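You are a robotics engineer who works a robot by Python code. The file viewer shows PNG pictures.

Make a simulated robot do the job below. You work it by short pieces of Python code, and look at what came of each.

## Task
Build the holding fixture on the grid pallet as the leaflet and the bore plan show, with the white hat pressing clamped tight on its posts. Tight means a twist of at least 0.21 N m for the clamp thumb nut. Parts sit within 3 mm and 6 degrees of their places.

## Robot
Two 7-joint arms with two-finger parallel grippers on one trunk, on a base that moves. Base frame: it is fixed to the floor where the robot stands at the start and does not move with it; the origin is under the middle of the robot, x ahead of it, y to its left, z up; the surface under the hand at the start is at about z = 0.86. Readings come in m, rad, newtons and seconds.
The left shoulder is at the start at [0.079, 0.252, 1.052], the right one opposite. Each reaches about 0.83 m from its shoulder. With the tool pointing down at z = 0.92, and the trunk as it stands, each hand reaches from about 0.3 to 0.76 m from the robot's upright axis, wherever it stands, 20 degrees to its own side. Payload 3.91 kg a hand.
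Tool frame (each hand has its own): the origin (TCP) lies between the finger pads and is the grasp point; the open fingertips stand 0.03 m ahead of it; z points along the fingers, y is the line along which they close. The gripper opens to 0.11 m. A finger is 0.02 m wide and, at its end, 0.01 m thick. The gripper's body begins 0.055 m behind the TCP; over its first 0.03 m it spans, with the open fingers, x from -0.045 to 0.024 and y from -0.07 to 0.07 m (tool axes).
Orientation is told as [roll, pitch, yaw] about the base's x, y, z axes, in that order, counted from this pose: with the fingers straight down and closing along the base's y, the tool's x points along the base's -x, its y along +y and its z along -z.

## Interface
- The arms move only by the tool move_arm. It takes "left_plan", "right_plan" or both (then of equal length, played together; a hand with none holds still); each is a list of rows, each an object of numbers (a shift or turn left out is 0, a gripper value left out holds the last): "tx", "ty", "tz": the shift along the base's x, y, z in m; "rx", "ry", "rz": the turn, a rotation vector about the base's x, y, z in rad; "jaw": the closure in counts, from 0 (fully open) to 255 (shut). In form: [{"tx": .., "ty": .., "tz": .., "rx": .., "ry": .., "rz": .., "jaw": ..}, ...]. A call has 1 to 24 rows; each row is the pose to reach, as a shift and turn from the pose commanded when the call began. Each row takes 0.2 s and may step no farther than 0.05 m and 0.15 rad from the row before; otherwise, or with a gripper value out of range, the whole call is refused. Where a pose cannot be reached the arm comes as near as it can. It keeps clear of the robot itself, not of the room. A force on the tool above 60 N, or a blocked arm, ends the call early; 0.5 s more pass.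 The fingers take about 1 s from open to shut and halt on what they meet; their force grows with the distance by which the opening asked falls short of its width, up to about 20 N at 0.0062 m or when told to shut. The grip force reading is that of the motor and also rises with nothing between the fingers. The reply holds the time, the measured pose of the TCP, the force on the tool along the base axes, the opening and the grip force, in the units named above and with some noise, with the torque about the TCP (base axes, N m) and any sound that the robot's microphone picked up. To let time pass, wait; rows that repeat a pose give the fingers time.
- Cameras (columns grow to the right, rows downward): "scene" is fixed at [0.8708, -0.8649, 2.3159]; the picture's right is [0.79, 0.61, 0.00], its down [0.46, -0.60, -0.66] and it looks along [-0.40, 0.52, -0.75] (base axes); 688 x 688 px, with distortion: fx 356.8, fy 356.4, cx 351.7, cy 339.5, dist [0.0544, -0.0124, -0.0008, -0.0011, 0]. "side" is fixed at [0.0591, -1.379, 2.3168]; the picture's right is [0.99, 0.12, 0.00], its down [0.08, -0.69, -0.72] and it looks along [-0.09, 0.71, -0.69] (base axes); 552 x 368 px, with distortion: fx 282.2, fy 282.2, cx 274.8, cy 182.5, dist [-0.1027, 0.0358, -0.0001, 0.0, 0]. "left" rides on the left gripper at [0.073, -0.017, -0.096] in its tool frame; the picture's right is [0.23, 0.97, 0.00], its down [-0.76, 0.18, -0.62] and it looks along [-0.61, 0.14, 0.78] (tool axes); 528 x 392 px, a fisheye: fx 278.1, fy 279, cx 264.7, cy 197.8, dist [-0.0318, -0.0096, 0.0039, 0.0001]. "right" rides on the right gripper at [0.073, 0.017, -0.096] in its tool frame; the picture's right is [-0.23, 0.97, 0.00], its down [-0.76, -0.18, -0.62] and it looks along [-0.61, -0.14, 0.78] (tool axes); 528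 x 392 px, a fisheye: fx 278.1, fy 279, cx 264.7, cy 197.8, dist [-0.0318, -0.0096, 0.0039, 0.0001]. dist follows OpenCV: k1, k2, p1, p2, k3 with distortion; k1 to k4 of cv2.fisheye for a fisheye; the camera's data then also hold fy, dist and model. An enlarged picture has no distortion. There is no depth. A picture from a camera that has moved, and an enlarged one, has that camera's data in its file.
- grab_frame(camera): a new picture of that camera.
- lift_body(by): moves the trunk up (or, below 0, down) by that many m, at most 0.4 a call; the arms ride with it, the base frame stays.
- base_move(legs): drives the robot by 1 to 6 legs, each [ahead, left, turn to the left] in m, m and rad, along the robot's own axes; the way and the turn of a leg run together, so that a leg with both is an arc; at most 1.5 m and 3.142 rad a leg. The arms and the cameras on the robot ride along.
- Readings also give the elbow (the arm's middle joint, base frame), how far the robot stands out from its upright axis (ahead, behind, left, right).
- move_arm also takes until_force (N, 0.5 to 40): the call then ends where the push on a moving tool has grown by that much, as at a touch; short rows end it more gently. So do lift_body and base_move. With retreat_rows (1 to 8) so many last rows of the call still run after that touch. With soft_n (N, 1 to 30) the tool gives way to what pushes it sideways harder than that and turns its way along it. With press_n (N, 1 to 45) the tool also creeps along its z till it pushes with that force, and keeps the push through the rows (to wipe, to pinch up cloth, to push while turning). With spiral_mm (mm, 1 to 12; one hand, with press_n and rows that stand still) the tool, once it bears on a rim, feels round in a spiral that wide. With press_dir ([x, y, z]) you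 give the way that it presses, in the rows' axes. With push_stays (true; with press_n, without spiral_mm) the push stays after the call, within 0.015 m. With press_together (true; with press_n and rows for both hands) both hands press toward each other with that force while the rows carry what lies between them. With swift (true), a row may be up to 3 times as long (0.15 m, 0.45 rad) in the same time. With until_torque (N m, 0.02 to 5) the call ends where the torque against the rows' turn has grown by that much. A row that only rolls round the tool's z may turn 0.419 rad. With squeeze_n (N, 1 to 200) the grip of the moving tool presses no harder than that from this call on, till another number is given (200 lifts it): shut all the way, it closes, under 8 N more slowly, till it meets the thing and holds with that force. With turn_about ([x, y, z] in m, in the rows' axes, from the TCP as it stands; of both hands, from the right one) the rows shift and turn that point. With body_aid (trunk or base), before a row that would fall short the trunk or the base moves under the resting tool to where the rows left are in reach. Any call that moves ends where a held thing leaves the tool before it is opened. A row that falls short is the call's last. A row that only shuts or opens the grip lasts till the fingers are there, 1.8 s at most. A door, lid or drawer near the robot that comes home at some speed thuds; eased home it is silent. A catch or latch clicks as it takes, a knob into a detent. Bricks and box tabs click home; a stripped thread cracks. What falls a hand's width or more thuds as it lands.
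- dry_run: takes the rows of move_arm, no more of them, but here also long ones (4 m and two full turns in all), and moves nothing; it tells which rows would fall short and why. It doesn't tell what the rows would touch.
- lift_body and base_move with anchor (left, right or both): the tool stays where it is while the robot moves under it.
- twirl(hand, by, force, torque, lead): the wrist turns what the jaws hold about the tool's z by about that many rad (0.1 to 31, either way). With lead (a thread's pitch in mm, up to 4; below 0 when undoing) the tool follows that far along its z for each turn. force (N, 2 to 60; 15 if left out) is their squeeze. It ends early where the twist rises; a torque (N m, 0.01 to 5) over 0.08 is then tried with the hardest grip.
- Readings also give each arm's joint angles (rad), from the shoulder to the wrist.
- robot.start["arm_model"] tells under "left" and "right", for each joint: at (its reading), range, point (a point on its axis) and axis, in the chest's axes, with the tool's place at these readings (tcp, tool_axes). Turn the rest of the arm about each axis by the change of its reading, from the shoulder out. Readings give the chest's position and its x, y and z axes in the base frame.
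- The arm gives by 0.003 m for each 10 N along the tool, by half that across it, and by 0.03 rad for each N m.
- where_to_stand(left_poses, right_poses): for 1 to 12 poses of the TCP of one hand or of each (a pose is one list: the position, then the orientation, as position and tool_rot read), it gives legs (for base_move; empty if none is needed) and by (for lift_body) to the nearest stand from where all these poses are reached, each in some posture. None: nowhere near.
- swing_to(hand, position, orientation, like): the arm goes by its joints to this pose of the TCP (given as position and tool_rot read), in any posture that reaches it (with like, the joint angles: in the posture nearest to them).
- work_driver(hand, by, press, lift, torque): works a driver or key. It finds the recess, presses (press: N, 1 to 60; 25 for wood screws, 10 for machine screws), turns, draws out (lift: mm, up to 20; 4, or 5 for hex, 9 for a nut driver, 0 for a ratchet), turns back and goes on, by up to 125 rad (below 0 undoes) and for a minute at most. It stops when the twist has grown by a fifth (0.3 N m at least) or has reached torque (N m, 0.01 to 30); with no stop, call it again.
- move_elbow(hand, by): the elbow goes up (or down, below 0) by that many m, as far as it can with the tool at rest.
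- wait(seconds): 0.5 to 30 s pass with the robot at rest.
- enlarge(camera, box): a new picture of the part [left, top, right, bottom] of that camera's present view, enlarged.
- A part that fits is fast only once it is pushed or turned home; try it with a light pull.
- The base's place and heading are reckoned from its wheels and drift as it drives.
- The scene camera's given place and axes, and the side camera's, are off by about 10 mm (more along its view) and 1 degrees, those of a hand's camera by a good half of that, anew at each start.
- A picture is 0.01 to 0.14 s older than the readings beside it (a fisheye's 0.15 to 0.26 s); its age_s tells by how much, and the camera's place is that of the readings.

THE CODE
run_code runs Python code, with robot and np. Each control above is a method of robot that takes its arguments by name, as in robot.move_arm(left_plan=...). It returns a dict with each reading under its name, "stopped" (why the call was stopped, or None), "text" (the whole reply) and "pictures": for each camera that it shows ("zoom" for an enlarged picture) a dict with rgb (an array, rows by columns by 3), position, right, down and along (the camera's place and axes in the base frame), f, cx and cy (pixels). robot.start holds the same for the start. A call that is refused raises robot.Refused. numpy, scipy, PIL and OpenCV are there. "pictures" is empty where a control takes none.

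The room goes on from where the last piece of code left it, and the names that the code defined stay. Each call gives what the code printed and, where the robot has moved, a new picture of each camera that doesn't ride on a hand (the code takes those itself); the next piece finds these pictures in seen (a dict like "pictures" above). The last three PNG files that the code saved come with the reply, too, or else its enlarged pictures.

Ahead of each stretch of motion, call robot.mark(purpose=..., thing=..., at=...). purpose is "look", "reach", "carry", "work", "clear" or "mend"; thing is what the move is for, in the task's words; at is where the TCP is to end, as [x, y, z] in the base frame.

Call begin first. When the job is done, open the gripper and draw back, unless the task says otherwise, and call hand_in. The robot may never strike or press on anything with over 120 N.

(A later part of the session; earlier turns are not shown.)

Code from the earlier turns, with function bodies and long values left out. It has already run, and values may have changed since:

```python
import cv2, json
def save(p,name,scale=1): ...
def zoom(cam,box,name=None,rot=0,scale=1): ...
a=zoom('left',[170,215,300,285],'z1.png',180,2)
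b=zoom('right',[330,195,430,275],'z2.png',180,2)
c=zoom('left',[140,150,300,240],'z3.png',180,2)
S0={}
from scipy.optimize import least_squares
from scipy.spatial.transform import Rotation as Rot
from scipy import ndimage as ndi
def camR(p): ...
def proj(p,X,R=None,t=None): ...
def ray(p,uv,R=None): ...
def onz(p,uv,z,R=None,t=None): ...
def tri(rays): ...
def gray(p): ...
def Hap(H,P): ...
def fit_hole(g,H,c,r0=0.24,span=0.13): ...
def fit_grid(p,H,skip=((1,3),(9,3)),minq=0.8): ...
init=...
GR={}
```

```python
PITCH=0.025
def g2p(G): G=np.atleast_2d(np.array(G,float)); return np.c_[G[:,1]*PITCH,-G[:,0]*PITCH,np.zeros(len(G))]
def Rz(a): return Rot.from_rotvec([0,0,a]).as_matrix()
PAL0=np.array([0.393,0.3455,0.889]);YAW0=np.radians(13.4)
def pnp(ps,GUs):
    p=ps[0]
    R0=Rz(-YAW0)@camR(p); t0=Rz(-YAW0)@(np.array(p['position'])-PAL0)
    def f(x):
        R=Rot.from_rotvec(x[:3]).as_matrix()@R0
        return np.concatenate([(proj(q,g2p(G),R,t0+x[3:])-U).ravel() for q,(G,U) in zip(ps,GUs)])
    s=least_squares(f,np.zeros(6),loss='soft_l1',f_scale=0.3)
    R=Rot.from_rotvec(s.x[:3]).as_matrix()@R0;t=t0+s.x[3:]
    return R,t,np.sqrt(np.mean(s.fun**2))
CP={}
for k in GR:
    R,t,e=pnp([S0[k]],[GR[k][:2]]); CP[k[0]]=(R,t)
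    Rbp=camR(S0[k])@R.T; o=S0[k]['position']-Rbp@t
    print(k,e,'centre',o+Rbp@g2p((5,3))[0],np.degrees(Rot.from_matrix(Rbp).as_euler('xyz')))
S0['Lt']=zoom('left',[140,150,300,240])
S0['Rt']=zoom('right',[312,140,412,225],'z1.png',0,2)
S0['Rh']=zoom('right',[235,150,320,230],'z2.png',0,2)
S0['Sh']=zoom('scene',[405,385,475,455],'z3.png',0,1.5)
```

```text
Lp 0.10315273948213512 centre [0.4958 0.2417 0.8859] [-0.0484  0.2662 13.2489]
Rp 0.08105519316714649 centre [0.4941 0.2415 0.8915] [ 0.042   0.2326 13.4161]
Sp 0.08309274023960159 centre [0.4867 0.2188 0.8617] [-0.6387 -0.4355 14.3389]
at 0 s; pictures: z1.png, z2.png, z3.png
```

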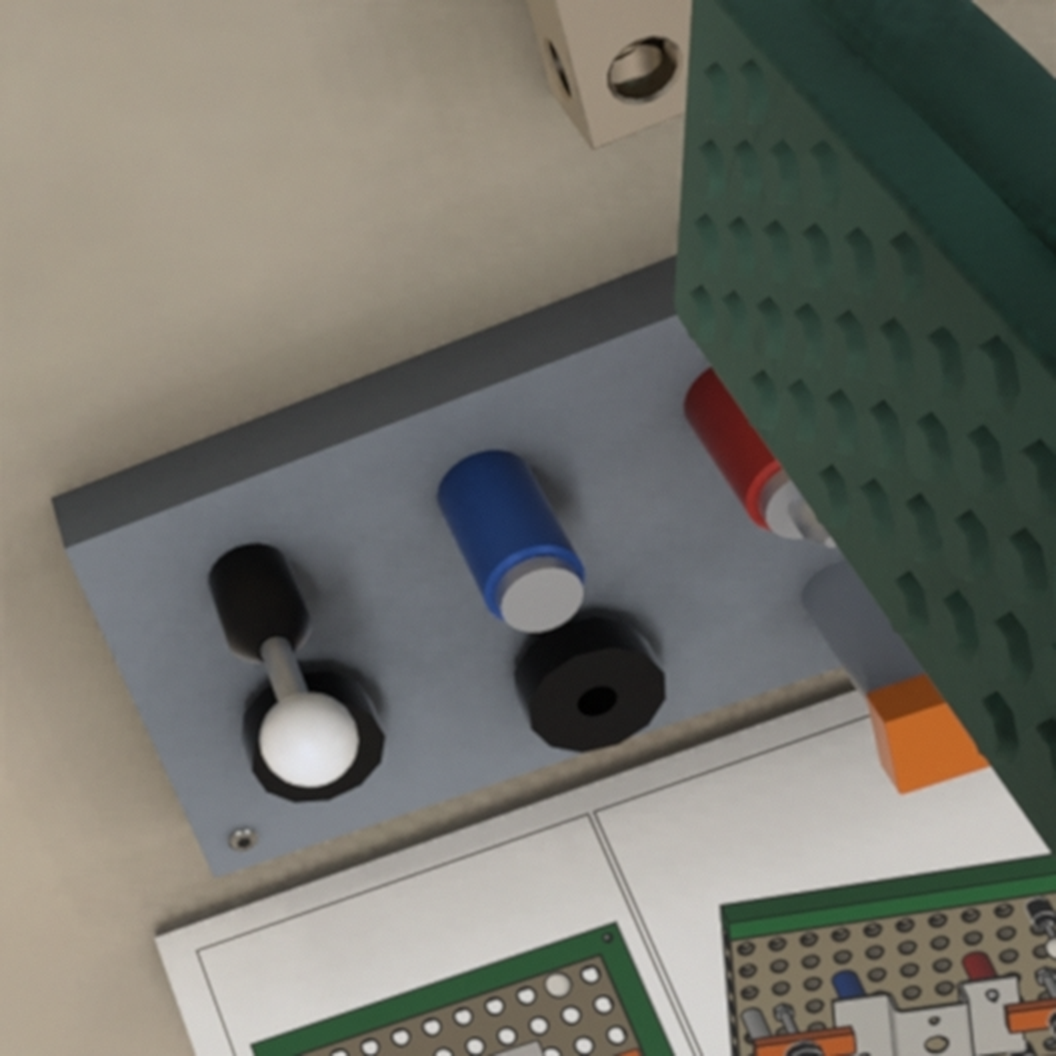

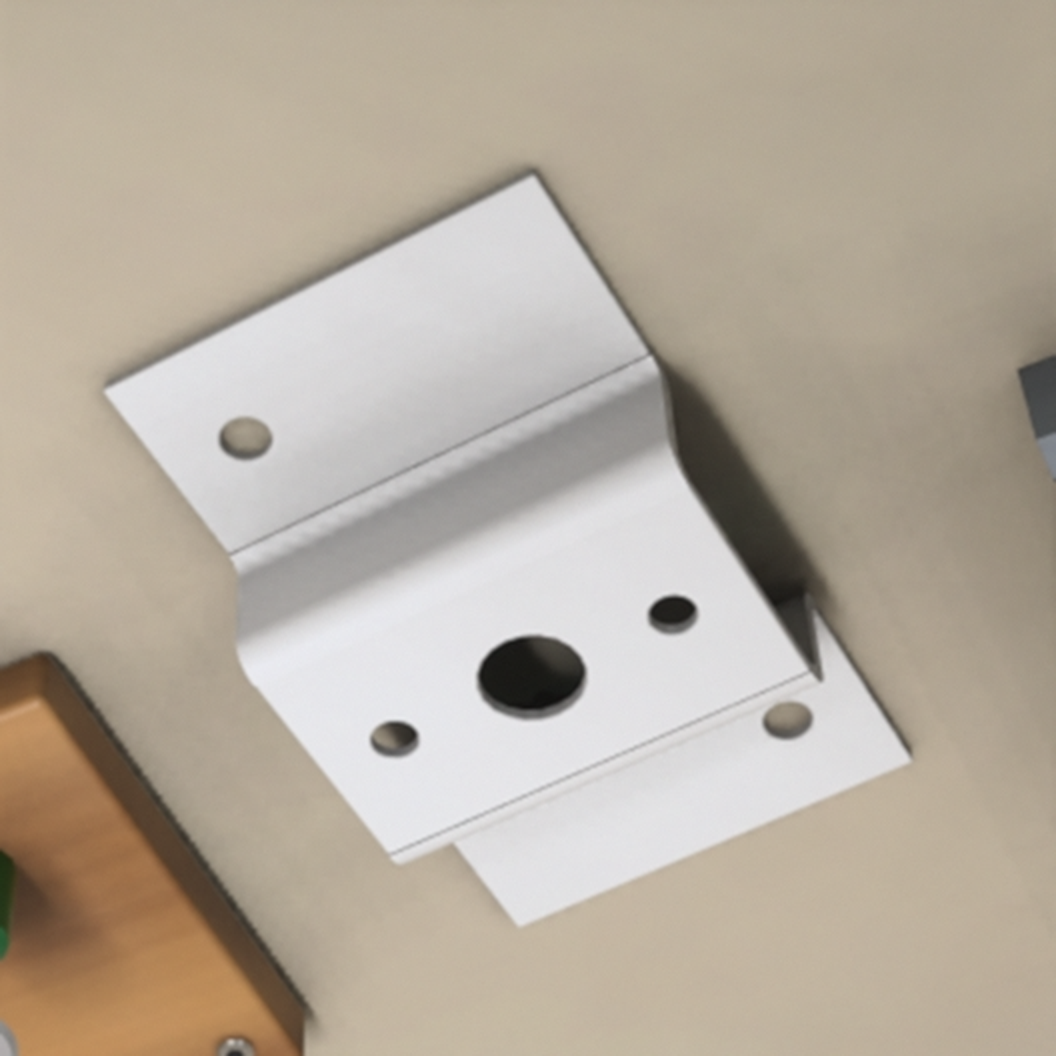

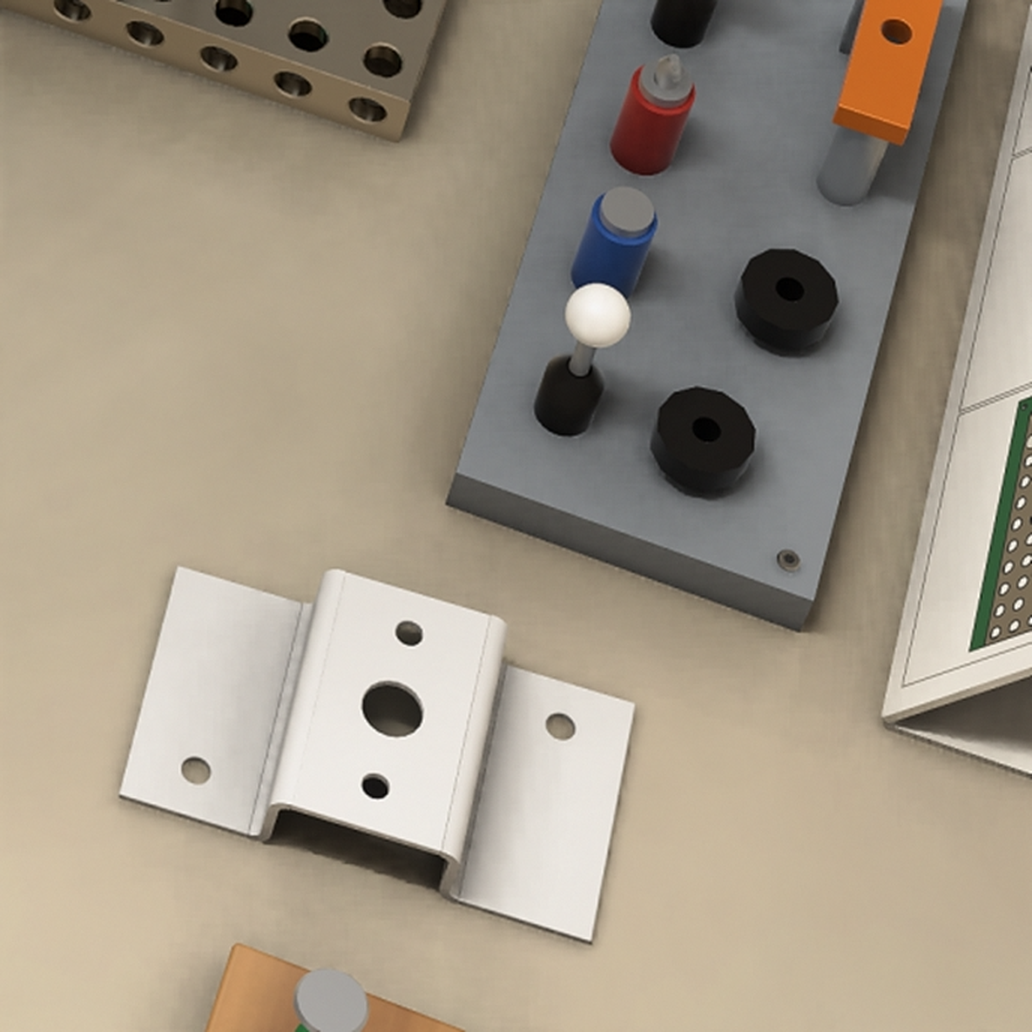

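```python
def nat(uv,s,flip=False,n=528):
    u=(np.array(uv,float)+0.5)/s-0.5
    return (n-1-u) if flip else u
obs={'Lt':(2,True,dict(ball1=(178,497),blue1=(391,540),red1=(612,509),ball2=(835,497),c1=(338,321),c2=(835,321),c1a=(179,293),c1b=(468,293),c1c=(474,352),c1d=(177,352),c2a=(669,293),c2b=(958,293),c2c=(979,352),c2d=(681,352),t1=(47,714),t2=(70,394))),
'Sp':(1.5,False,dict(ball1=(736,284),blue1=(708,375),red1=(689,435),ball2=(670,505),red2=(643,591),blue2=(615,685),ball3=(596,752),c1=(836,381),c2=(786,572),n1=(718,736),n2=(665,825),sB=(454,156),sK=(350,428),t1=(681,293),t2=(881,353),t3=(507,853),t4=(733,932),c1d=(833,318),c1a=(872,329),c1b=(843,436),c1c=(803,424),c2d=(782,504),c2a=(823,516),c2b=(793,632),c2c=(750,619))),
'Rt':(2,False,dict(ball3=(309,739),blue2=(541,598),n1=(597,701),scr=(243,838),t3=(68,547),t4=(216,877),t3b=(52,498),c2b=(901,793),pc=(595,147))),
'Sh':(1.5,False,dict(ball3=(598,315),blue2=(627,209),n1=(789,289),n2=(706,429),red2=(671,60),scr=(788,559),t3=(457,472),t4=(813,598),t3b=(446,503),c2=(897,31),ha=(196,770),hb=(560,726),hc=(392,708),hs1=(409,633),hs2=(375,786),k1=(178,567),k2=(120,795),k3=(634,703),k4=(591,940),pc=(411,104))),
'Rh':(2,False,dict(ha=(245,438),hb=(787,720),hc=(532,676),hs1=(673,613),hs2=(394,738),k1=(533,172),k2=(104,390),k3=(911,759),k4=(519,926))),
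'Lp':(2,False,dict(sB=(840,739),sK=(232,740))),
'Rp':(2,False,dict(sB=(560,789),sK=(192,952)))}
pts={}
for k,(s,fl,d) in obs.items():
    for n,uv in d.items(): pts.setdefault(n,[]).append((k,nat(uv,s,fl)))
names=[n for n in pts if len(set(k[0] for k,_ in pts[n]))>1]
X0={n:tri([(CP[k[0]][1],ray(S0[k],uv,CP[k[0]][0])) for k,uv in pts[n]])[0] for n in names}
def unpack(x):
    C={c:(Rot.from_rotvec(x[6*i:6*i+3]).as_matrix()@CP[c][0],CP[c][1]+x[6*i+3:6*i+6]) for i,c in enumerate('LRS')}
    return C,{n:X0[n]+x[18+3*i:21+3*i] for i,n in enumerate(names)}
def f(x):
    C,X=unpack(x);r=[]
    for k in GR: r.append((proj(S0[k],g2p(GR[k][0]),*C[k[0]])-GR[k][1]).ravel()/0.15)
    for n in names:
        for k,uv in pts[n]: r.append((proj(S0[k],X[n],*C[k[0]])[0]-uv)/0.5)
    return np.concatenate(r)
s=least_squares(f,np.zeros(18+3*len(names)),loss='soft_l1'); CP2,XP=unpack(s.x)
for n in names: print(n,(XP[n]*1000).round(1),[round(float(np.linalg.norm(proj(S0[k],XP[n],*CP2[k[0]])[0]-uv)),1) for k,uv in pts[n]])
for n,z in [('red2',XP['red1'][2]),('n2',XP['n1'][2])]:
    for k,uv in pts[n]: XP[n]=onz(S0[k],uv,z,*CP2[k[0]]); print(n,XP[n]*1000)
for k in GR:
    R,t=CP2[k[0]];Rbp=camR(S0[k])@R.T; o=S0[k]['position']-Rbp@t
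    print(k,'centre',o+Rbp@g2p((5,3))[0],np.degrees(Rot.from_matrix(Rbp).as_euler('xyz')))
```

```text
ball1 [234.9 -39.1  52.5] [0.2, 0.3]
blue1 [235.2 -90.9  35.5] [0.1, 0.1]
red1 [ 235.  -143.    47.4] [0.4, 1.1]
ball2 [ 235.  -194.8   52.3] [0.1, 0.1]
c1 [296.8 -80.   49.2] [0.1, 0.1]
c2 [ 297.1 -209.9   48.9] [0.1, 0.4, 0.2]
c1a [307.4 -38.2  49.2] [0.2, 0.3]
c1b [ 306.9 -114.8   49.6] [0.1, 0.1]
c1c [ 286.4 -114.5   48.5] [0.3, 0.4]
c1d [287.  -37.9  47.9] [0.3, 0.5]
c2a [ 307.4 -168.3   49. ] [0.1, 0.1]
c2b [ 306.9 -244.5   49.5] [0.2, 0.8, 0.2]
c2c [ 286.2 -244.5   48.7] [0.3, 0.6]
c2d [ 287.  -168.2   47.7] [0.0, 0.0]
t1 [210.6  -5.1  -5.2] [0.2, 0.3]
t2 [319.6  -5.2  -3.7] [0.1, 0.1]
blue2 [ 234.9 -298.7   35.5] [0.2, 0.2, 0.4]
ball3 [ 235.  -350.7   52. ] [0.4, 0.2, 0.4]
n1 [ 288.8 -291.6   13. ] [0.1, 0.5, 0.6]
sB [ 74.6 -25.2  69.6] [0.4, 0.2, 0.4]
sK [  75.  -224.9   69.3] [0.3, 0.1, 1.6]
t3 [ 210.5 -384.    -5.2] [0.5, 0.7, 0.4]
t4 [ 319.6 -384.3   -3.8] [0.2, 0.0, 0.1]
scr [ 309.8 -374.6   -3.4] [0.1, 0.1]
t3b [ 210.3 -384.4  -23.9] [0.1, 0.1]
pc [ 163.1 -261.1   -1.3] [0.6, 1.0]
ha [ 164.6 -502.4  -21.6] [0.0, 0.0]
hb [ 260.6 -445.6  -21.5] [0.1, 0.1]
hc [ 212.5 -473.8    3.3] [0.1, 0.1]
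hs1 [ 210.8 -448.     3.2] [0.1, 0.1]
hs2 [ 214.4 -499.9    3.2] [0.1, 0.1]
k1 [ 140.4 -439.3  -22.6] [0.2, 0.1]
k2 [ 146.2 -518.7  -22.2] [0.2, 0.2]
k3 [ 279.2 -429.4  -21.7] [0.4, 0.3]
k4 [ 285.2 -508.5  -21.8] [0.4, 0.3]
red2 [ 234.5359 -247.7412   47.4379]
red2 [ 234.3707 -247.8805   47.4379]
n2 [ 276.1288 -350.8983   13.0318]
n2 [ 276.0547 -350.9971   13.0318]
Lp centre [0.4958 0.2417 0.8859] [-0.0472  0.2972 13.2409]
Rp centre [0.494  0.2412 0.8922] [-0.1252  0.1157 13.356 ]
Sp centre [0.4868 0.2186 0.8619] [-0.6516 -0.4437 14.341 ]
at 0 s; pictures: none, as the robot has not moved
```

```python
YAW=np.radians(13.3); PC=np.array([0.495,0.2415,0.887]); PAL=PC-Rz(YAW)@g2p((5,3))[0]
def p2b(X): return PAL+Rz(YAW)@np.array(X,float)
def b2p(X): return Rz(-YAW)@(np.array(X,float)-PAL)
for n in ['ball1','blue1','red1','ball2','red2','blue2','ball3','c1','c2','n1','n2','hc']:
    P=p2b(XP[n]); out=[]
    for h in ['left','right']:
        for yw in [0,90,-90]:
            poses=[[*map(float,P[:2]),float(z),0,0,float(YAW+np.radians(yw))] for z in (0.92,1.03)]
            r=robot.where_to_stand(**{h+'_poses':poses})
            out.append((h[0],yw,r.get('legs'),r.get('by')))
    print(n,P,out)
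print(r)
S0['Lf1']=zoom('left',[90,115,190,215],'z1.png',0,2)
S0['Lf2']=zoom('left',[335,160,435,260],'z2.png',0,2)
S0['Sf']=zoom('scene',[360,250,470,360],'z3.png',0,1.5)
```

```text
ball1 [0.6309 0.3619 0.9395] [('l', 0, [[0.075, 0.0, 0.0]], 0.0), ('l', 90, [[0.075, 0.0, 0.0]], 0.0), ('l', -90, [[0.075, 0.0, 0.0]], 0.0), ('r', 0, [[0.075, 0.225, 0.0], [0.0, 0.0, 0.524]], 0.0), ('r', 90, [[0.075, 0.225, 0.0], [0.0, 0.0, 0.524]], 0.0), ('r', -90, [[0.075, 0.225, 0.0], [0.0, 0.0, 0.524]], 0.0)]
blue1 [0.643  0.3115 0.9225] [('l', 0, [[0.075, 0.0, 0.0]], 0.0), ('l', 90, [[0.075, 0.0, 0.0]], 0.0), ('l', -90, [[0.075, 0.0, 0.0]], 0.0), ('r', 0, [[0.075, 0.3, 0.0], [0.0, 0.0, 0.262]], 0.0), ('r', 90, [[0.075, 0.3, 0.0], [0.0, 0.0, 0.262]], 0.0), ('r', -90, [[0.075, 0.3, 0.0], [0.0, 0.0, 0.262]], 0.0)]
red1 [0.6549 0.2608 0.9344] [('l', 0, [[0.15, 0.0, 0.0]], 0.0), ('l', 90, [[0.15, 0.0, 0.0]], 0.0), ('l', -90, [[0.15, 0.0, 0.0]], 0.0), ('r', 0, [[0.15, 0.075, 0.0], [0.0, 0.0, 0.524]], 0.0), ('r', 90, [[0.15, 0.075, 0.0], [0.0, 0.0, 0.524]], 0.0), ('r', -90, [[0.15, 0.075, 0.0], [0.0, 0.0, 0.524]], 0.0)]
ball2 [0.6667 0.2103 0.9393] [('l', 0, [[0.15, 0.0, 0.0]], 0.0), ('l', 90, [[0.15, 0.0, 0.0]], 0.0), ('l', -90, [[0.15, 0.0, 0.0]], 0.0), ('r', 0, [[0.225, 0.075, 0.0], [0.0, 0.0, 0.262]], 0.0), ('r', 90, [[0.225, 0.075, 0.0], [0.0, 0.0, 0.262]], 0.0), ('r', -90, [[0.225, 0.075, 0.0], [0.0, 0.0, 0.262]], 0.0)]
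red2 [0.6784 0.1586 0.9344] [('l', 0, [[0.15, 0.0, 0.0]], 0.0), ('l', 90, [[0.15, 0.0, 0.0]], 0.0), ('l', -90, [[0.15, 0.0, 0.0]], 0.0), ('r', 0, [[0.075, 0.075, 0.0], [0.0, 0.0, 0.524]], 0.0), ('r', 90, [[0.075, 0.075, 0.0], [0.0, 0.0, 0.524]], 0.0), ('r', -90, [[0.075, 0.075, 0.0], [0.0, 0.0, 0.524]], 0.0)]
blue2 [0.6906 0.1092 0.9225] [('l', 0, [[0.15, 0.0, 0.0]], 0.0), ('l', 90, [[0.15, 0.0, 0.0]], 0.0), ('l', -90, [[0.15, 0.0, 0.0]], 0.0), ('r', 0, [[0.225, 0.075, 0.0]], 0.0), ('r', 90, [[0.225, 0.075, 0.0]], 0.0), ('r', -90, [[0.225, 0.075, 0.0]], 0.0)]
ball3 [0.7027 0.0587 0.939 ] [('l', 0, [[0.15, -0.075, 0.0]], 0.0), ('l', 90, [[0.15, -0.075, 0.0]], 0.0), ('l', -90, [[0.15, -0.075, 0.0]], 0.0), ('r', 0, [[0.225, 0.075, 0.0]], 0.0), ('r', 90, [[0.225, 0.075, 0.0]], 0.0), ('r', -90, [[0.225, 0.075, 0.0]], 0.0)]
c1 [0.7005 0.3363 0.9362] [('l', 0, [[0.15, 0.0, 0.0]], 0.0), ('l', 90, [[0.15, 0.0, 0.0]], 0.0), ('l', -90, [[0.15, 0.0, 0.0]], 0.0), ('r', 0, [[0.075, 0.3, 0.0], [0.0, 0.0, 0.524]], 0.0), ('r', 90, [[0.075, 0.3, 0.0], [0.0, 0.0, 0.524]], 0.0), ('r', -90, [[0.075, 0.3, 0.0], [0.0, 0.0, 0.524]], 0.0)]
c2 [0.7307 0.21   0.9359] [('l', 0, [[0.225, 0.0, 0.0]], 0.0), ('l', 90, [[0.225, 0.0, 0.0]], 0.0), ('l', -90, [[0.225, 0.0, 0.0]], 0.0), ('r', 0, [[0.225, 0.075, 0.0], [0.0, 0.0, 0.524]], 0.0), ('r', 90, [[0.225, 0.075, 0.0], [0.0, 0.0, 0.524]], 0.0), ('r', -90, [[0.225, 0.075, 0.0], [0.0, 0.0, 0.524]], 0.0)]
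n1 [0.7414 0.1285 0.9   ] [('l', 0, [[0.225, 0.0, 0.0]], 0.0), ('l', 90, [[0.225, 0.0, 0.0]], 0.0), ('l', -90, [[0.225, 0.0, 0.0]], 0.0), ('r', 0, [[0.225, 0.075, 0.0], [0.0, 0.0, 0.262]], 0.0), ('r', 90, [[0.225, 0.075, 0.0], [0.0, 0.0, 0.262]], 0.0), ('r', -90, [[0.225, 0.075, 0.0], [0.0, 0.0, 0.262]], 0.0)]
n2 [0.7427 0.0678 0.9   ] [('l', 0, [[0.225, 0.0, 0.0]], 0.0), ('l', 90, [[0.225, 0.0, 0.0]], 0.0), ('l', -90, [[0.225, 0.0, 0.0]], 0.0), ('r', 0, [[0.225, 0.0, 0.0], [0.0, 0.0, 0.262]], 0.0), ('r', 90, [[0.225, 0.0, 0.0], [0.0, 0.0, 0.262]], 0.0), ('r', -90, [[0.225, 0.0, 0.0], [0.0, 0.0, 0.262]], 0.0)]
hc [ 0.7091 -0.0663  0.8903] [('l', 0, [[0.225, -0.15, 0.0]], 0.0), ('l', 90, [[0.225, -0.15, 0.0]], 0.0), ('l', -90, [[0.225, -0.15, 0.0]], 0.0), ('r', 0, [[0.15, 0.075, 0.0]], 0.0), ('r', 90, [[0.15, 0.075, 0.0]], 0.0), ('r', -90, [[0.15, 0.075, 0.0]], 0.0)]
{'stopped': None, 'text': 'legs: [[0.15, 0.075, 0.0]]\nby: 0.0', 'legs': [[0.15, 0.075, 0.0]], 'by': 0.0, 'pictures': {}}
at 0 s; pictures: scene, side, z1.png, z2.png, z3.png
```

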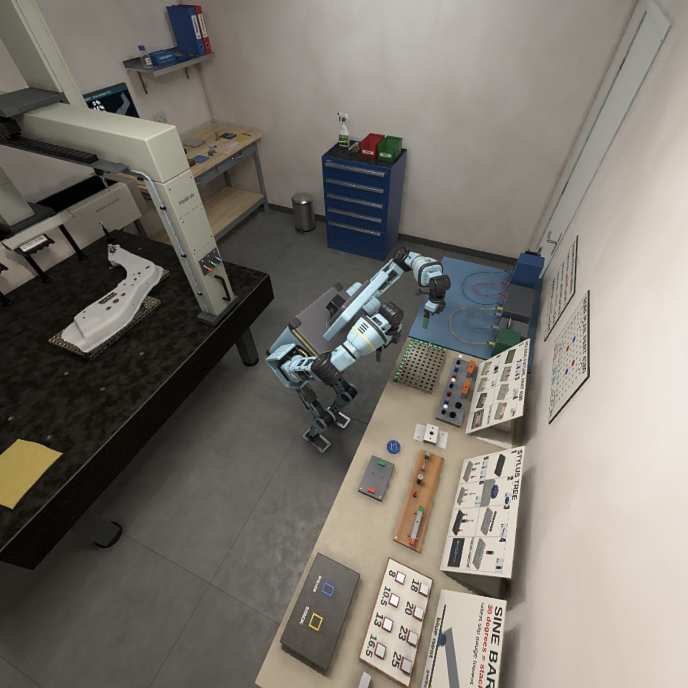

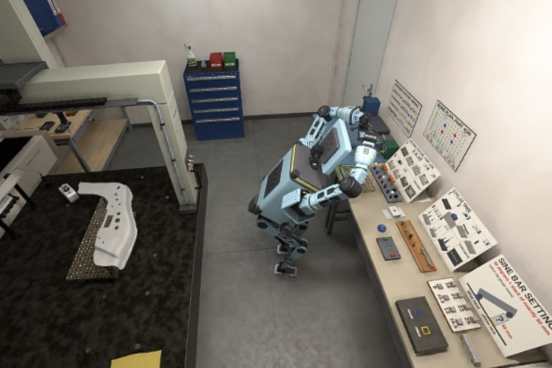

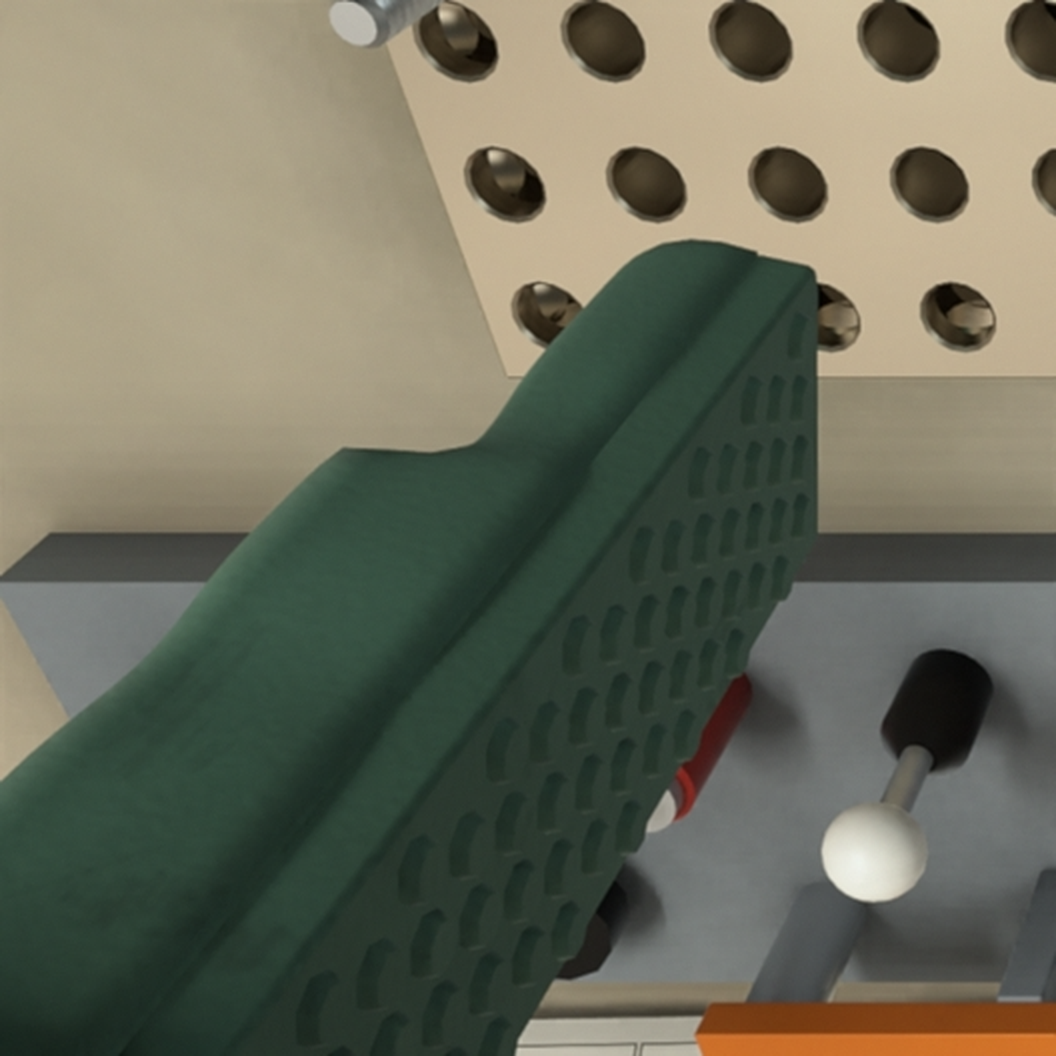

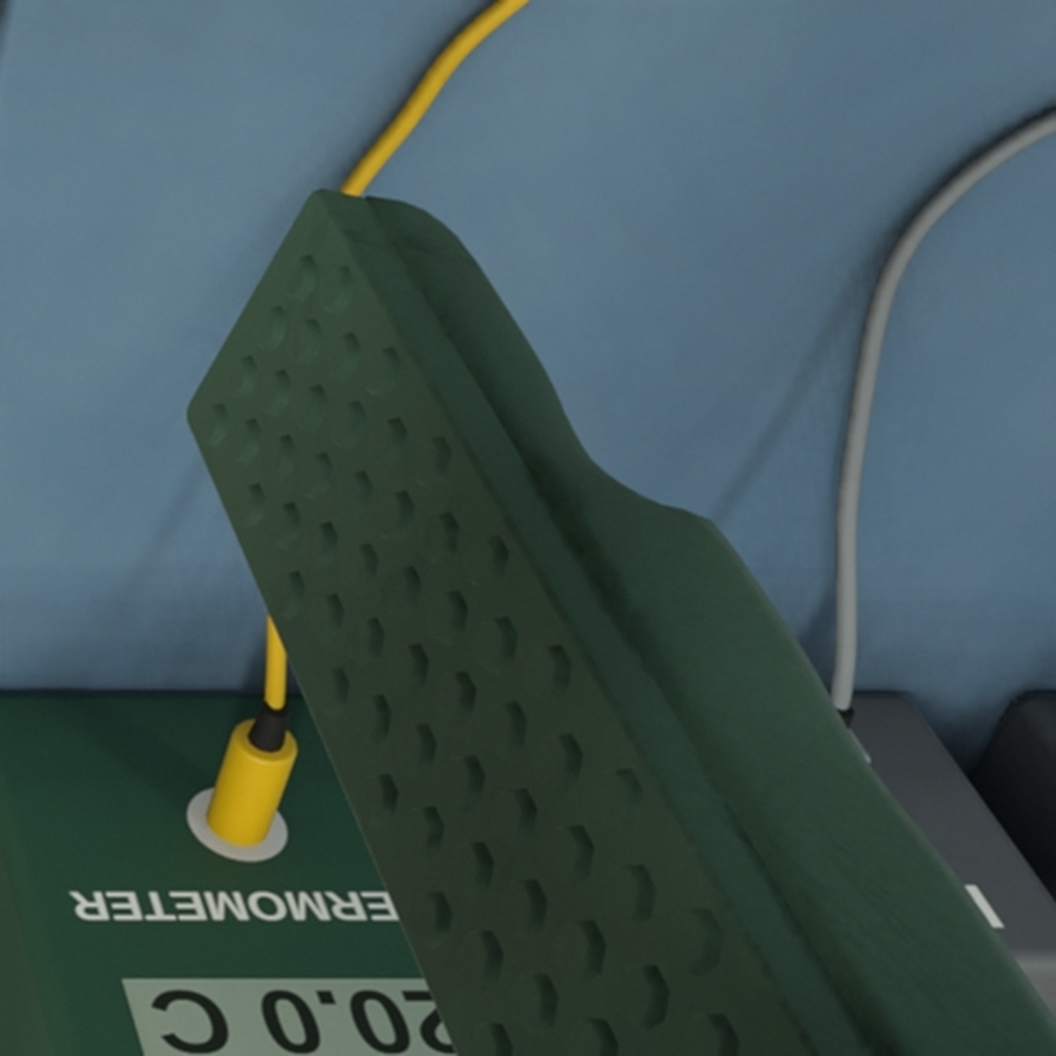

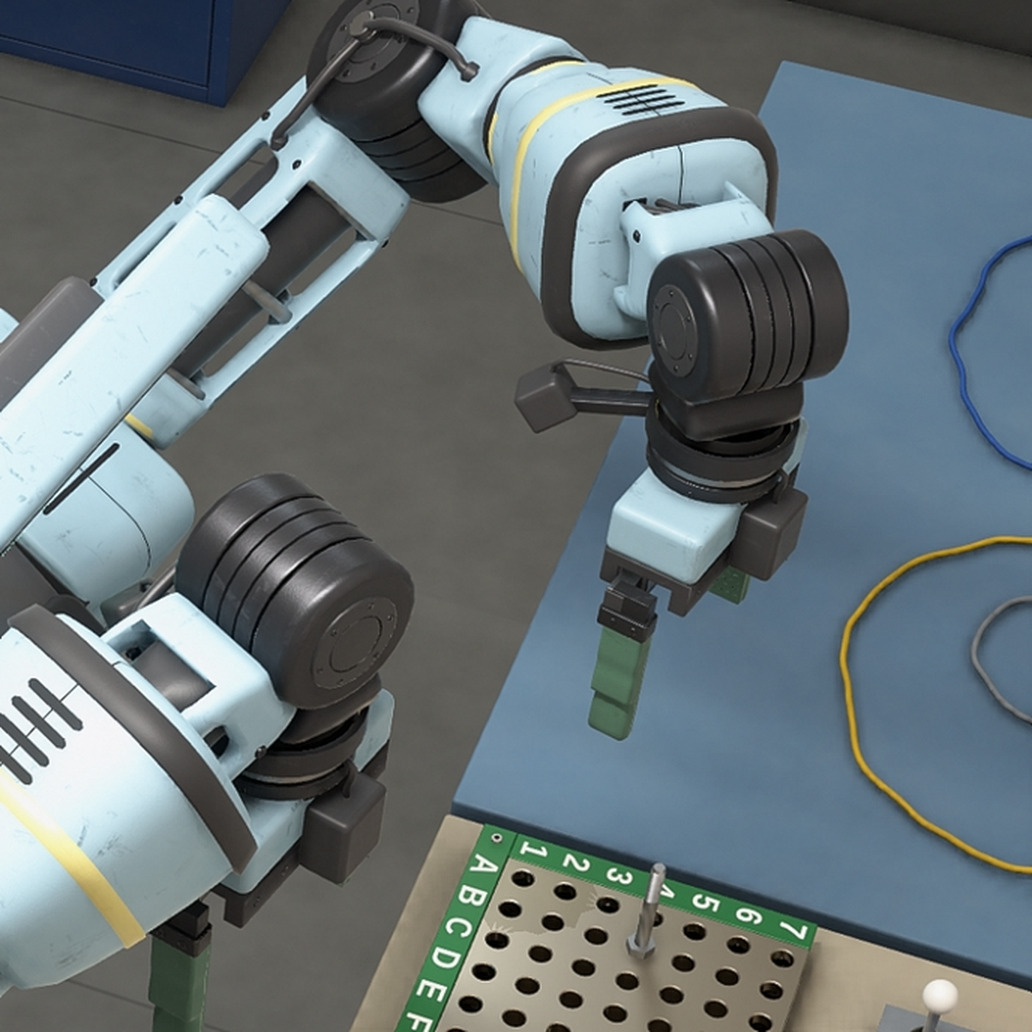

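```python
S0['Db']=zoom('side',[240,130,400,290],'z1.png',0,2)
S0['Sb']=zoom('scene',[260,300,430,470],'z2.png',0,1.5)
S0['Sl']=zoom('scene',[440,330,560,450],'z3.png',0,1.5)
print(S0['Db']['rgb'].shape)
print('table edge',[onz(S0['Lp'],nat(uv,2),-0.024,*CP2['L']) for uv in [(10,210),(1040,208)]], b2p([0,0,0]))
R0T=np.diag([-1.,1,-1])
def toolR(rpy): return Rot.from_euler('xyz',rpy).as_matrix()@R0T
st=robot.start
print(st['left_position'],st['left_tool_rot'])
for h,k in [('left','Lp'),('right','Rp')]:
    Rt=toolR(st[h+'_tool_rot']); print(Rt.T@(S0[k]['position']-st[h+'_position'])); print((Rt.T@camR(S0[k])).T)
Rt=toolR(st['left_tool_rot']);Rc=Rt.T@camR(S0['Lp']);tc=Rt.T@(S0['Lp']['position']-st['left_position'])
for k,y,L in [('Lf1',-0.055,[(818,266),(818,540),(400,836),(220,1055),(517,1040)]),('Lf2',0.055,[(318,186),(184,413),(830,1055),(456,1055)])]:
    for uv in L:
        d=ray(S0[k],nat(uv,2),Rc); print(k,uv,(tc+d*(y-tc[1])/d[1])*1000)
```

```text
(372, 552, 3)
table edge [array([-0.0592, -0.288 , -0.024 ]), array([-0.0595,  0.0369, -0.024 ])] [-0.4623 -0.2461 -0.887 ]
[0.4621, 0.3121, 1.1574] [0.0, -0.002, 0.004]
[ 0.0744 -0.0169 -0.0946]
[[ 0.2248  0.9744  0.0003]
 [-0.7638  0.1764 -0.6209]
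 [-0.6051  0.1393  0.7839]]
[ 0.072   0.0176 -0.0938]
[[-0.2258  0.9742 -0.0012]
 [-0.762  -0.1774 -0.6228]
 [-0.607  -0.1397  0.7824]]
Lf1 (818, 266) [  9.6787 -55.      31.8025]
Lf1 (818, 540) [-10.1059 -55.      31.1434]
Lf1 (400, 836) [  9.3314 -55.     -25.2618]
Lf1 (220, 1055) [ 10.2642 -55.     -39.197 ]
Lf1 (517, 1040) [ -9.8435 -55.     -17.9743]
Lf2 (318, 186) [12.8715 55.     23.9608]
Lf2 (184, 413) [-6.3014 55.     24.5304]
Lf2 (830, 1055) [ 13.242   55.     -40.6941]
Lf2 (456, 1055) [ -6.5395  55.     -26.9682]
at 0 s; pictures: z1.png, z2.png, z3.png
```

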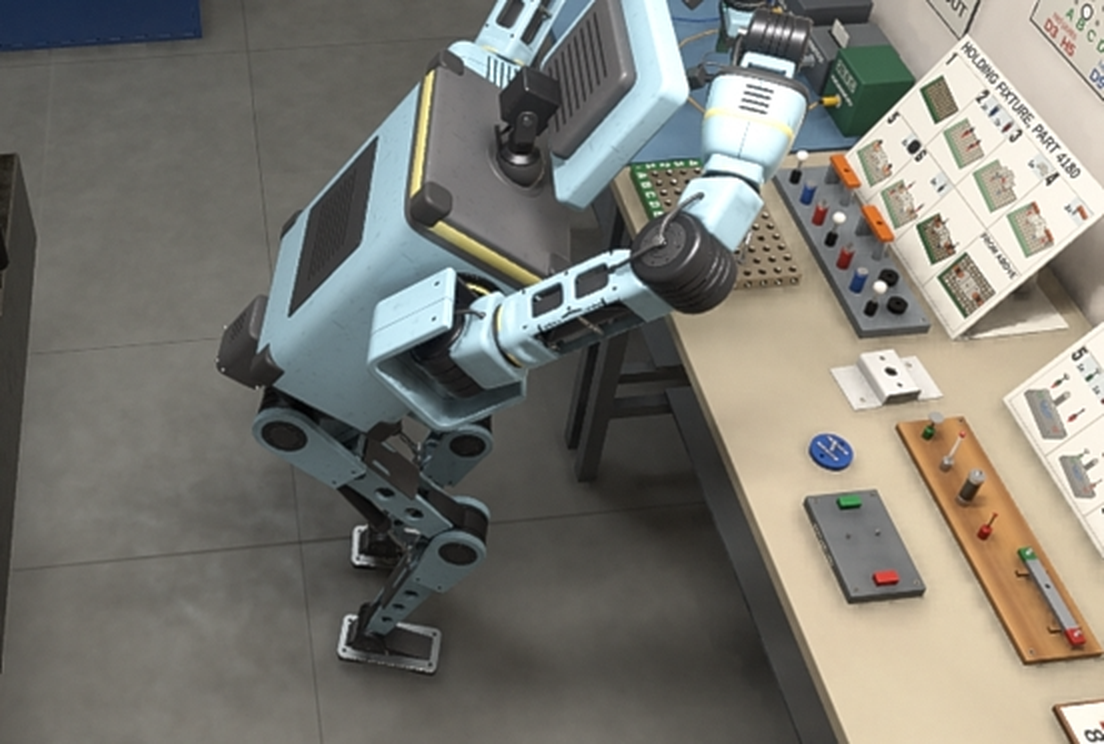

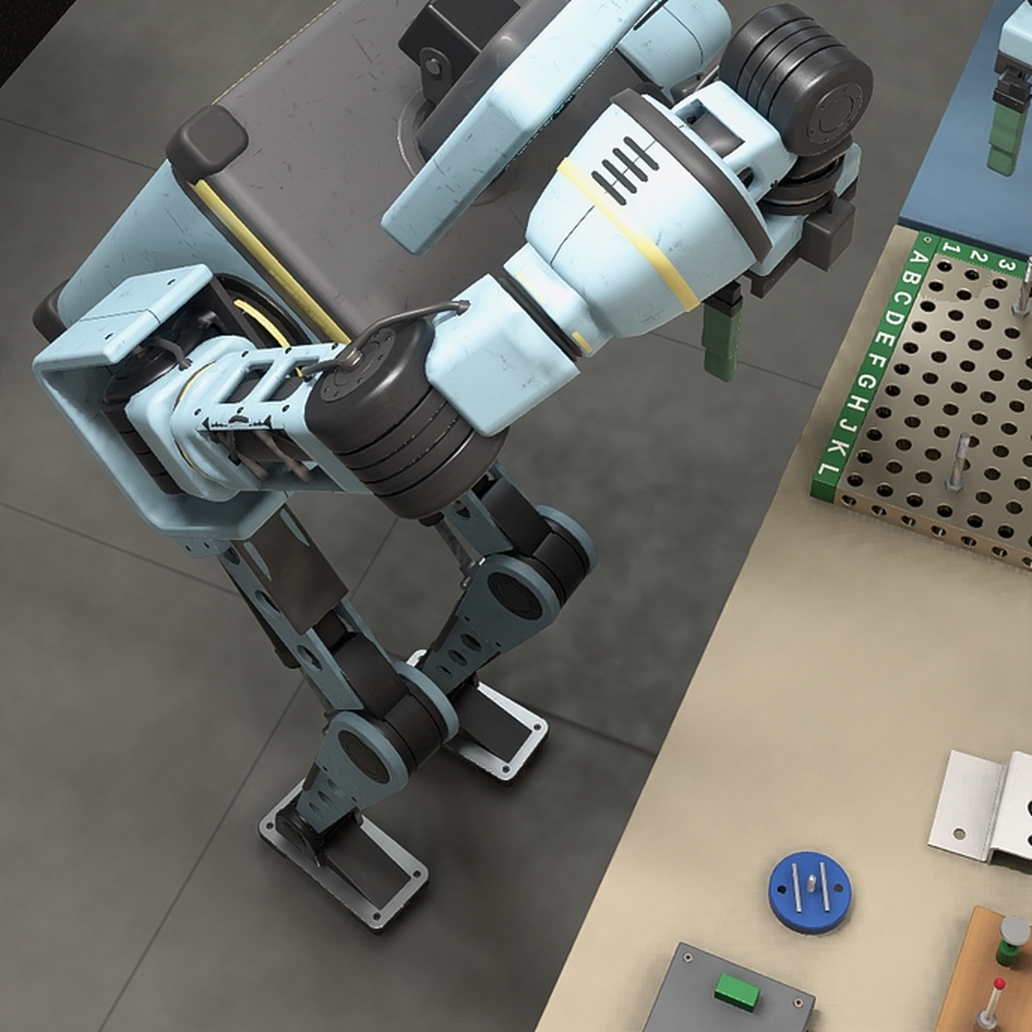

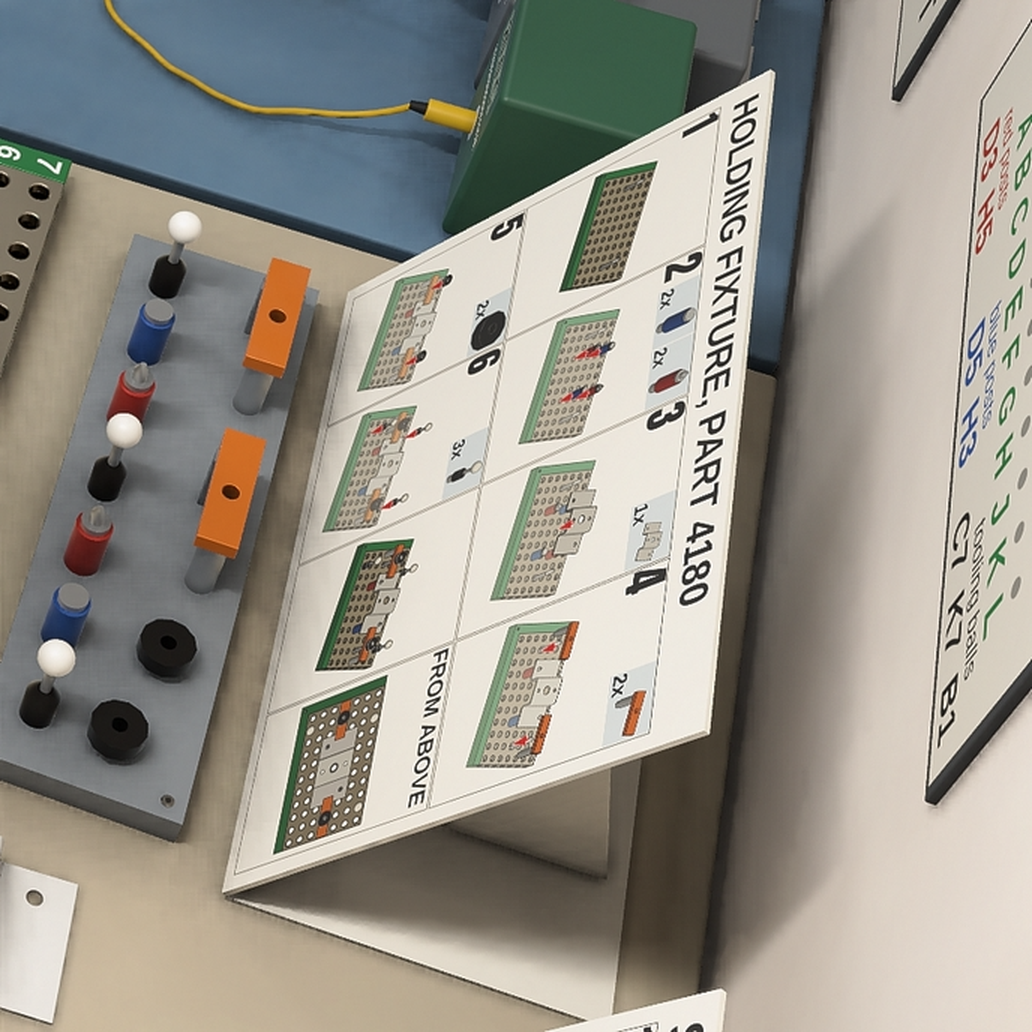

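```python
AM=robot.start['arm_model']
def fk(q,h='left'):
    m=AM[h];R=np.eye(3);t=np.zeros(3);P=[]
    for i in range(7):
        a=np.array(m['axis'][i]);a=a/np.linalg.norm(a);p=np.array(m['point'][i])
        P.append(R@p+t)
        Ri=Rot.from_rotvec(a*(q[i]-m['at'][i])).as_matrix()
        t=R@(p-Ri@p)+t;R=R@Ri
    return R@np.array(m['tcp'])+t,R@np.array(m['tool_axes']).T,np.array(P)
def hole(n): return g2p(('ABCDEFGHJKL'.index(n[0]),int(n[1])-1))[0]
seq=[(XP['blue1'],0),(hole('D5'),0),(XP['blue2'],0),(hole('H3'),0),(XP['hc'],-86),(hole('F4'),0),(XP['c1'],90),(hole('B4'),-90)]
seq2=[(XP['c2'],-90),(hole('K4'),-90),(XP['n2'],0),(hole('B4'),0),(XP['ball3'],0),(hole('K7'),0),(XP['ball1'],0),(hole('B1'),0)]
def test(X,Y,hd,seq):
    rows=[];p0=np.array(st['left_position'])
    for P,yw in seq:
        for z in (0.14,0.04,0.14):
            q=Rz(-np.radians(hd))@np.array([P[0]-X,P[1]-Y,z+0.887])-p0
            rows.append(dict(tx=float(q[0]),ty=float(q[1]),tz=float(q[2]),rz=float(np.radians(yw-hd))))
    try: return robot.dry_run(left_plan=rows[:-2])['text']
    except robot.Refused as e: return 'REF '+str(e)
for c in [(-0.46,-0.32,-33),(-0.44,-0.38,-33),(-0.42,-0.38,-23),(-0.37,-0.40,-13.3),(-0.33,-0.40,0)]:
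    print(c);print(test(*c,seq[:7]));print(test(*c,seq[6:]+seq2[:4]));print(test(*c,seq2[4:]+seq2[-2:-1]))
```

```text
(-0.46, -0.32, -33)
left hand would fall short: row 13, 14, 15, 16 (row 13: joint 2 at its end (1 is at the shoulder); short by 0.036 m and 0.157 rad; another posture of the arm reaches the last pose; with body_aid the robot looks for a place from which the rows are in reach)
left hand would fall short: row 16 (row 16: joint 6 at its end (1 is at the shoulder); short by 0.091 m and 0.0 rad; another posture of the arm reaches the last pose; with body_aid the robot looks for a place from which the rows are in reach)
every row is in reach
(-0.44, -0.38, -33)
left hand would fall short: row 16 (row 16: joint 6 at its end (1 is at the shoulder); short by 0.069 m and 0.279 rad; another posture of the arm reaches the last pose; with body_aid the robot looks for a place from which the rows are in reach)
every row is in reach
every row is in reach
(-0.42, -0.38, -23)
left hand would fall short: row 13, 14, 15, 16 (row 13: joint 2 at its end (1 is at the shoulder); short by 0.062 m and 0.279 rad; another posture of the arm reaches the last pose; with body_aid the robot looks for a place from which the rows are in reach)
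left hand would fall short: row 16 (row 16: joint 6 at its end (1 is at the shoulder); short by 0.057 m and 0.0 rad; another posture of the arm reaches the last pose; with body_aid the robot looks for a place from which the rows are in reach)
every row is in reach
(-0.37, -0.4, -13.3)
left hand would fall short: row 13, 14, 15, 16 (row 13: joint 2 at its end (1 is at the shoulder); short by 0.115 m and 0.506 rad; another posture of the arm reaches the last pose; with body_aid the robot looks for a place from which the rows are in reach)
left hand would fall short: row 13, 14, 15, 16 (row 13: joint 2 at its end (1 is at the shoulder); short by 0.038 m and 0.244 rad; another posture of the arm reaches the last pose; with body_aid the robot looks for a place from which the rows are in reach)
left hand would fall short: row 1, 2, 3, 10 (row 1: joint 2 at its end (1 is at the shoulder); short by 0.02 m and 0.017 rad; another posture of the arm reaches the last pose; with body_aid the robot looks for a place from which the rows are in reach)
(-0.33, -0.4, 0)
left hand would fall short: row 7, 8, 9, 10, 13, 14, 15, 16 (row 7: joint 2 at its end (1 is at the shoulder); short by 0.072 m and 0.0 rad; another posture of the arm reaches the last pose; with body_aid the robot looks for a place from which the rows are in reach)
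left hand would fall short: row 7, 8, 9, 10, 13, 14, 15, 16 (row 7: joint 2 at its end (1 is at the shoulder); short by 0.047 m and 0.0 rad; another posture of the arm reaches the last pose; with body_aid the robot looks for a place from which the rows are in reach)
left hand would fall short: row 1, 2, 3, 4 (row 1: joint 2 at its end (1 is at the shoulder); short by 0.146 m and 0.0 rad; another posture of the arm reaches the last pose; with body_aid the robot looks for a place from which the rows are in reach)
at 0 s; pictures: scene, side
```

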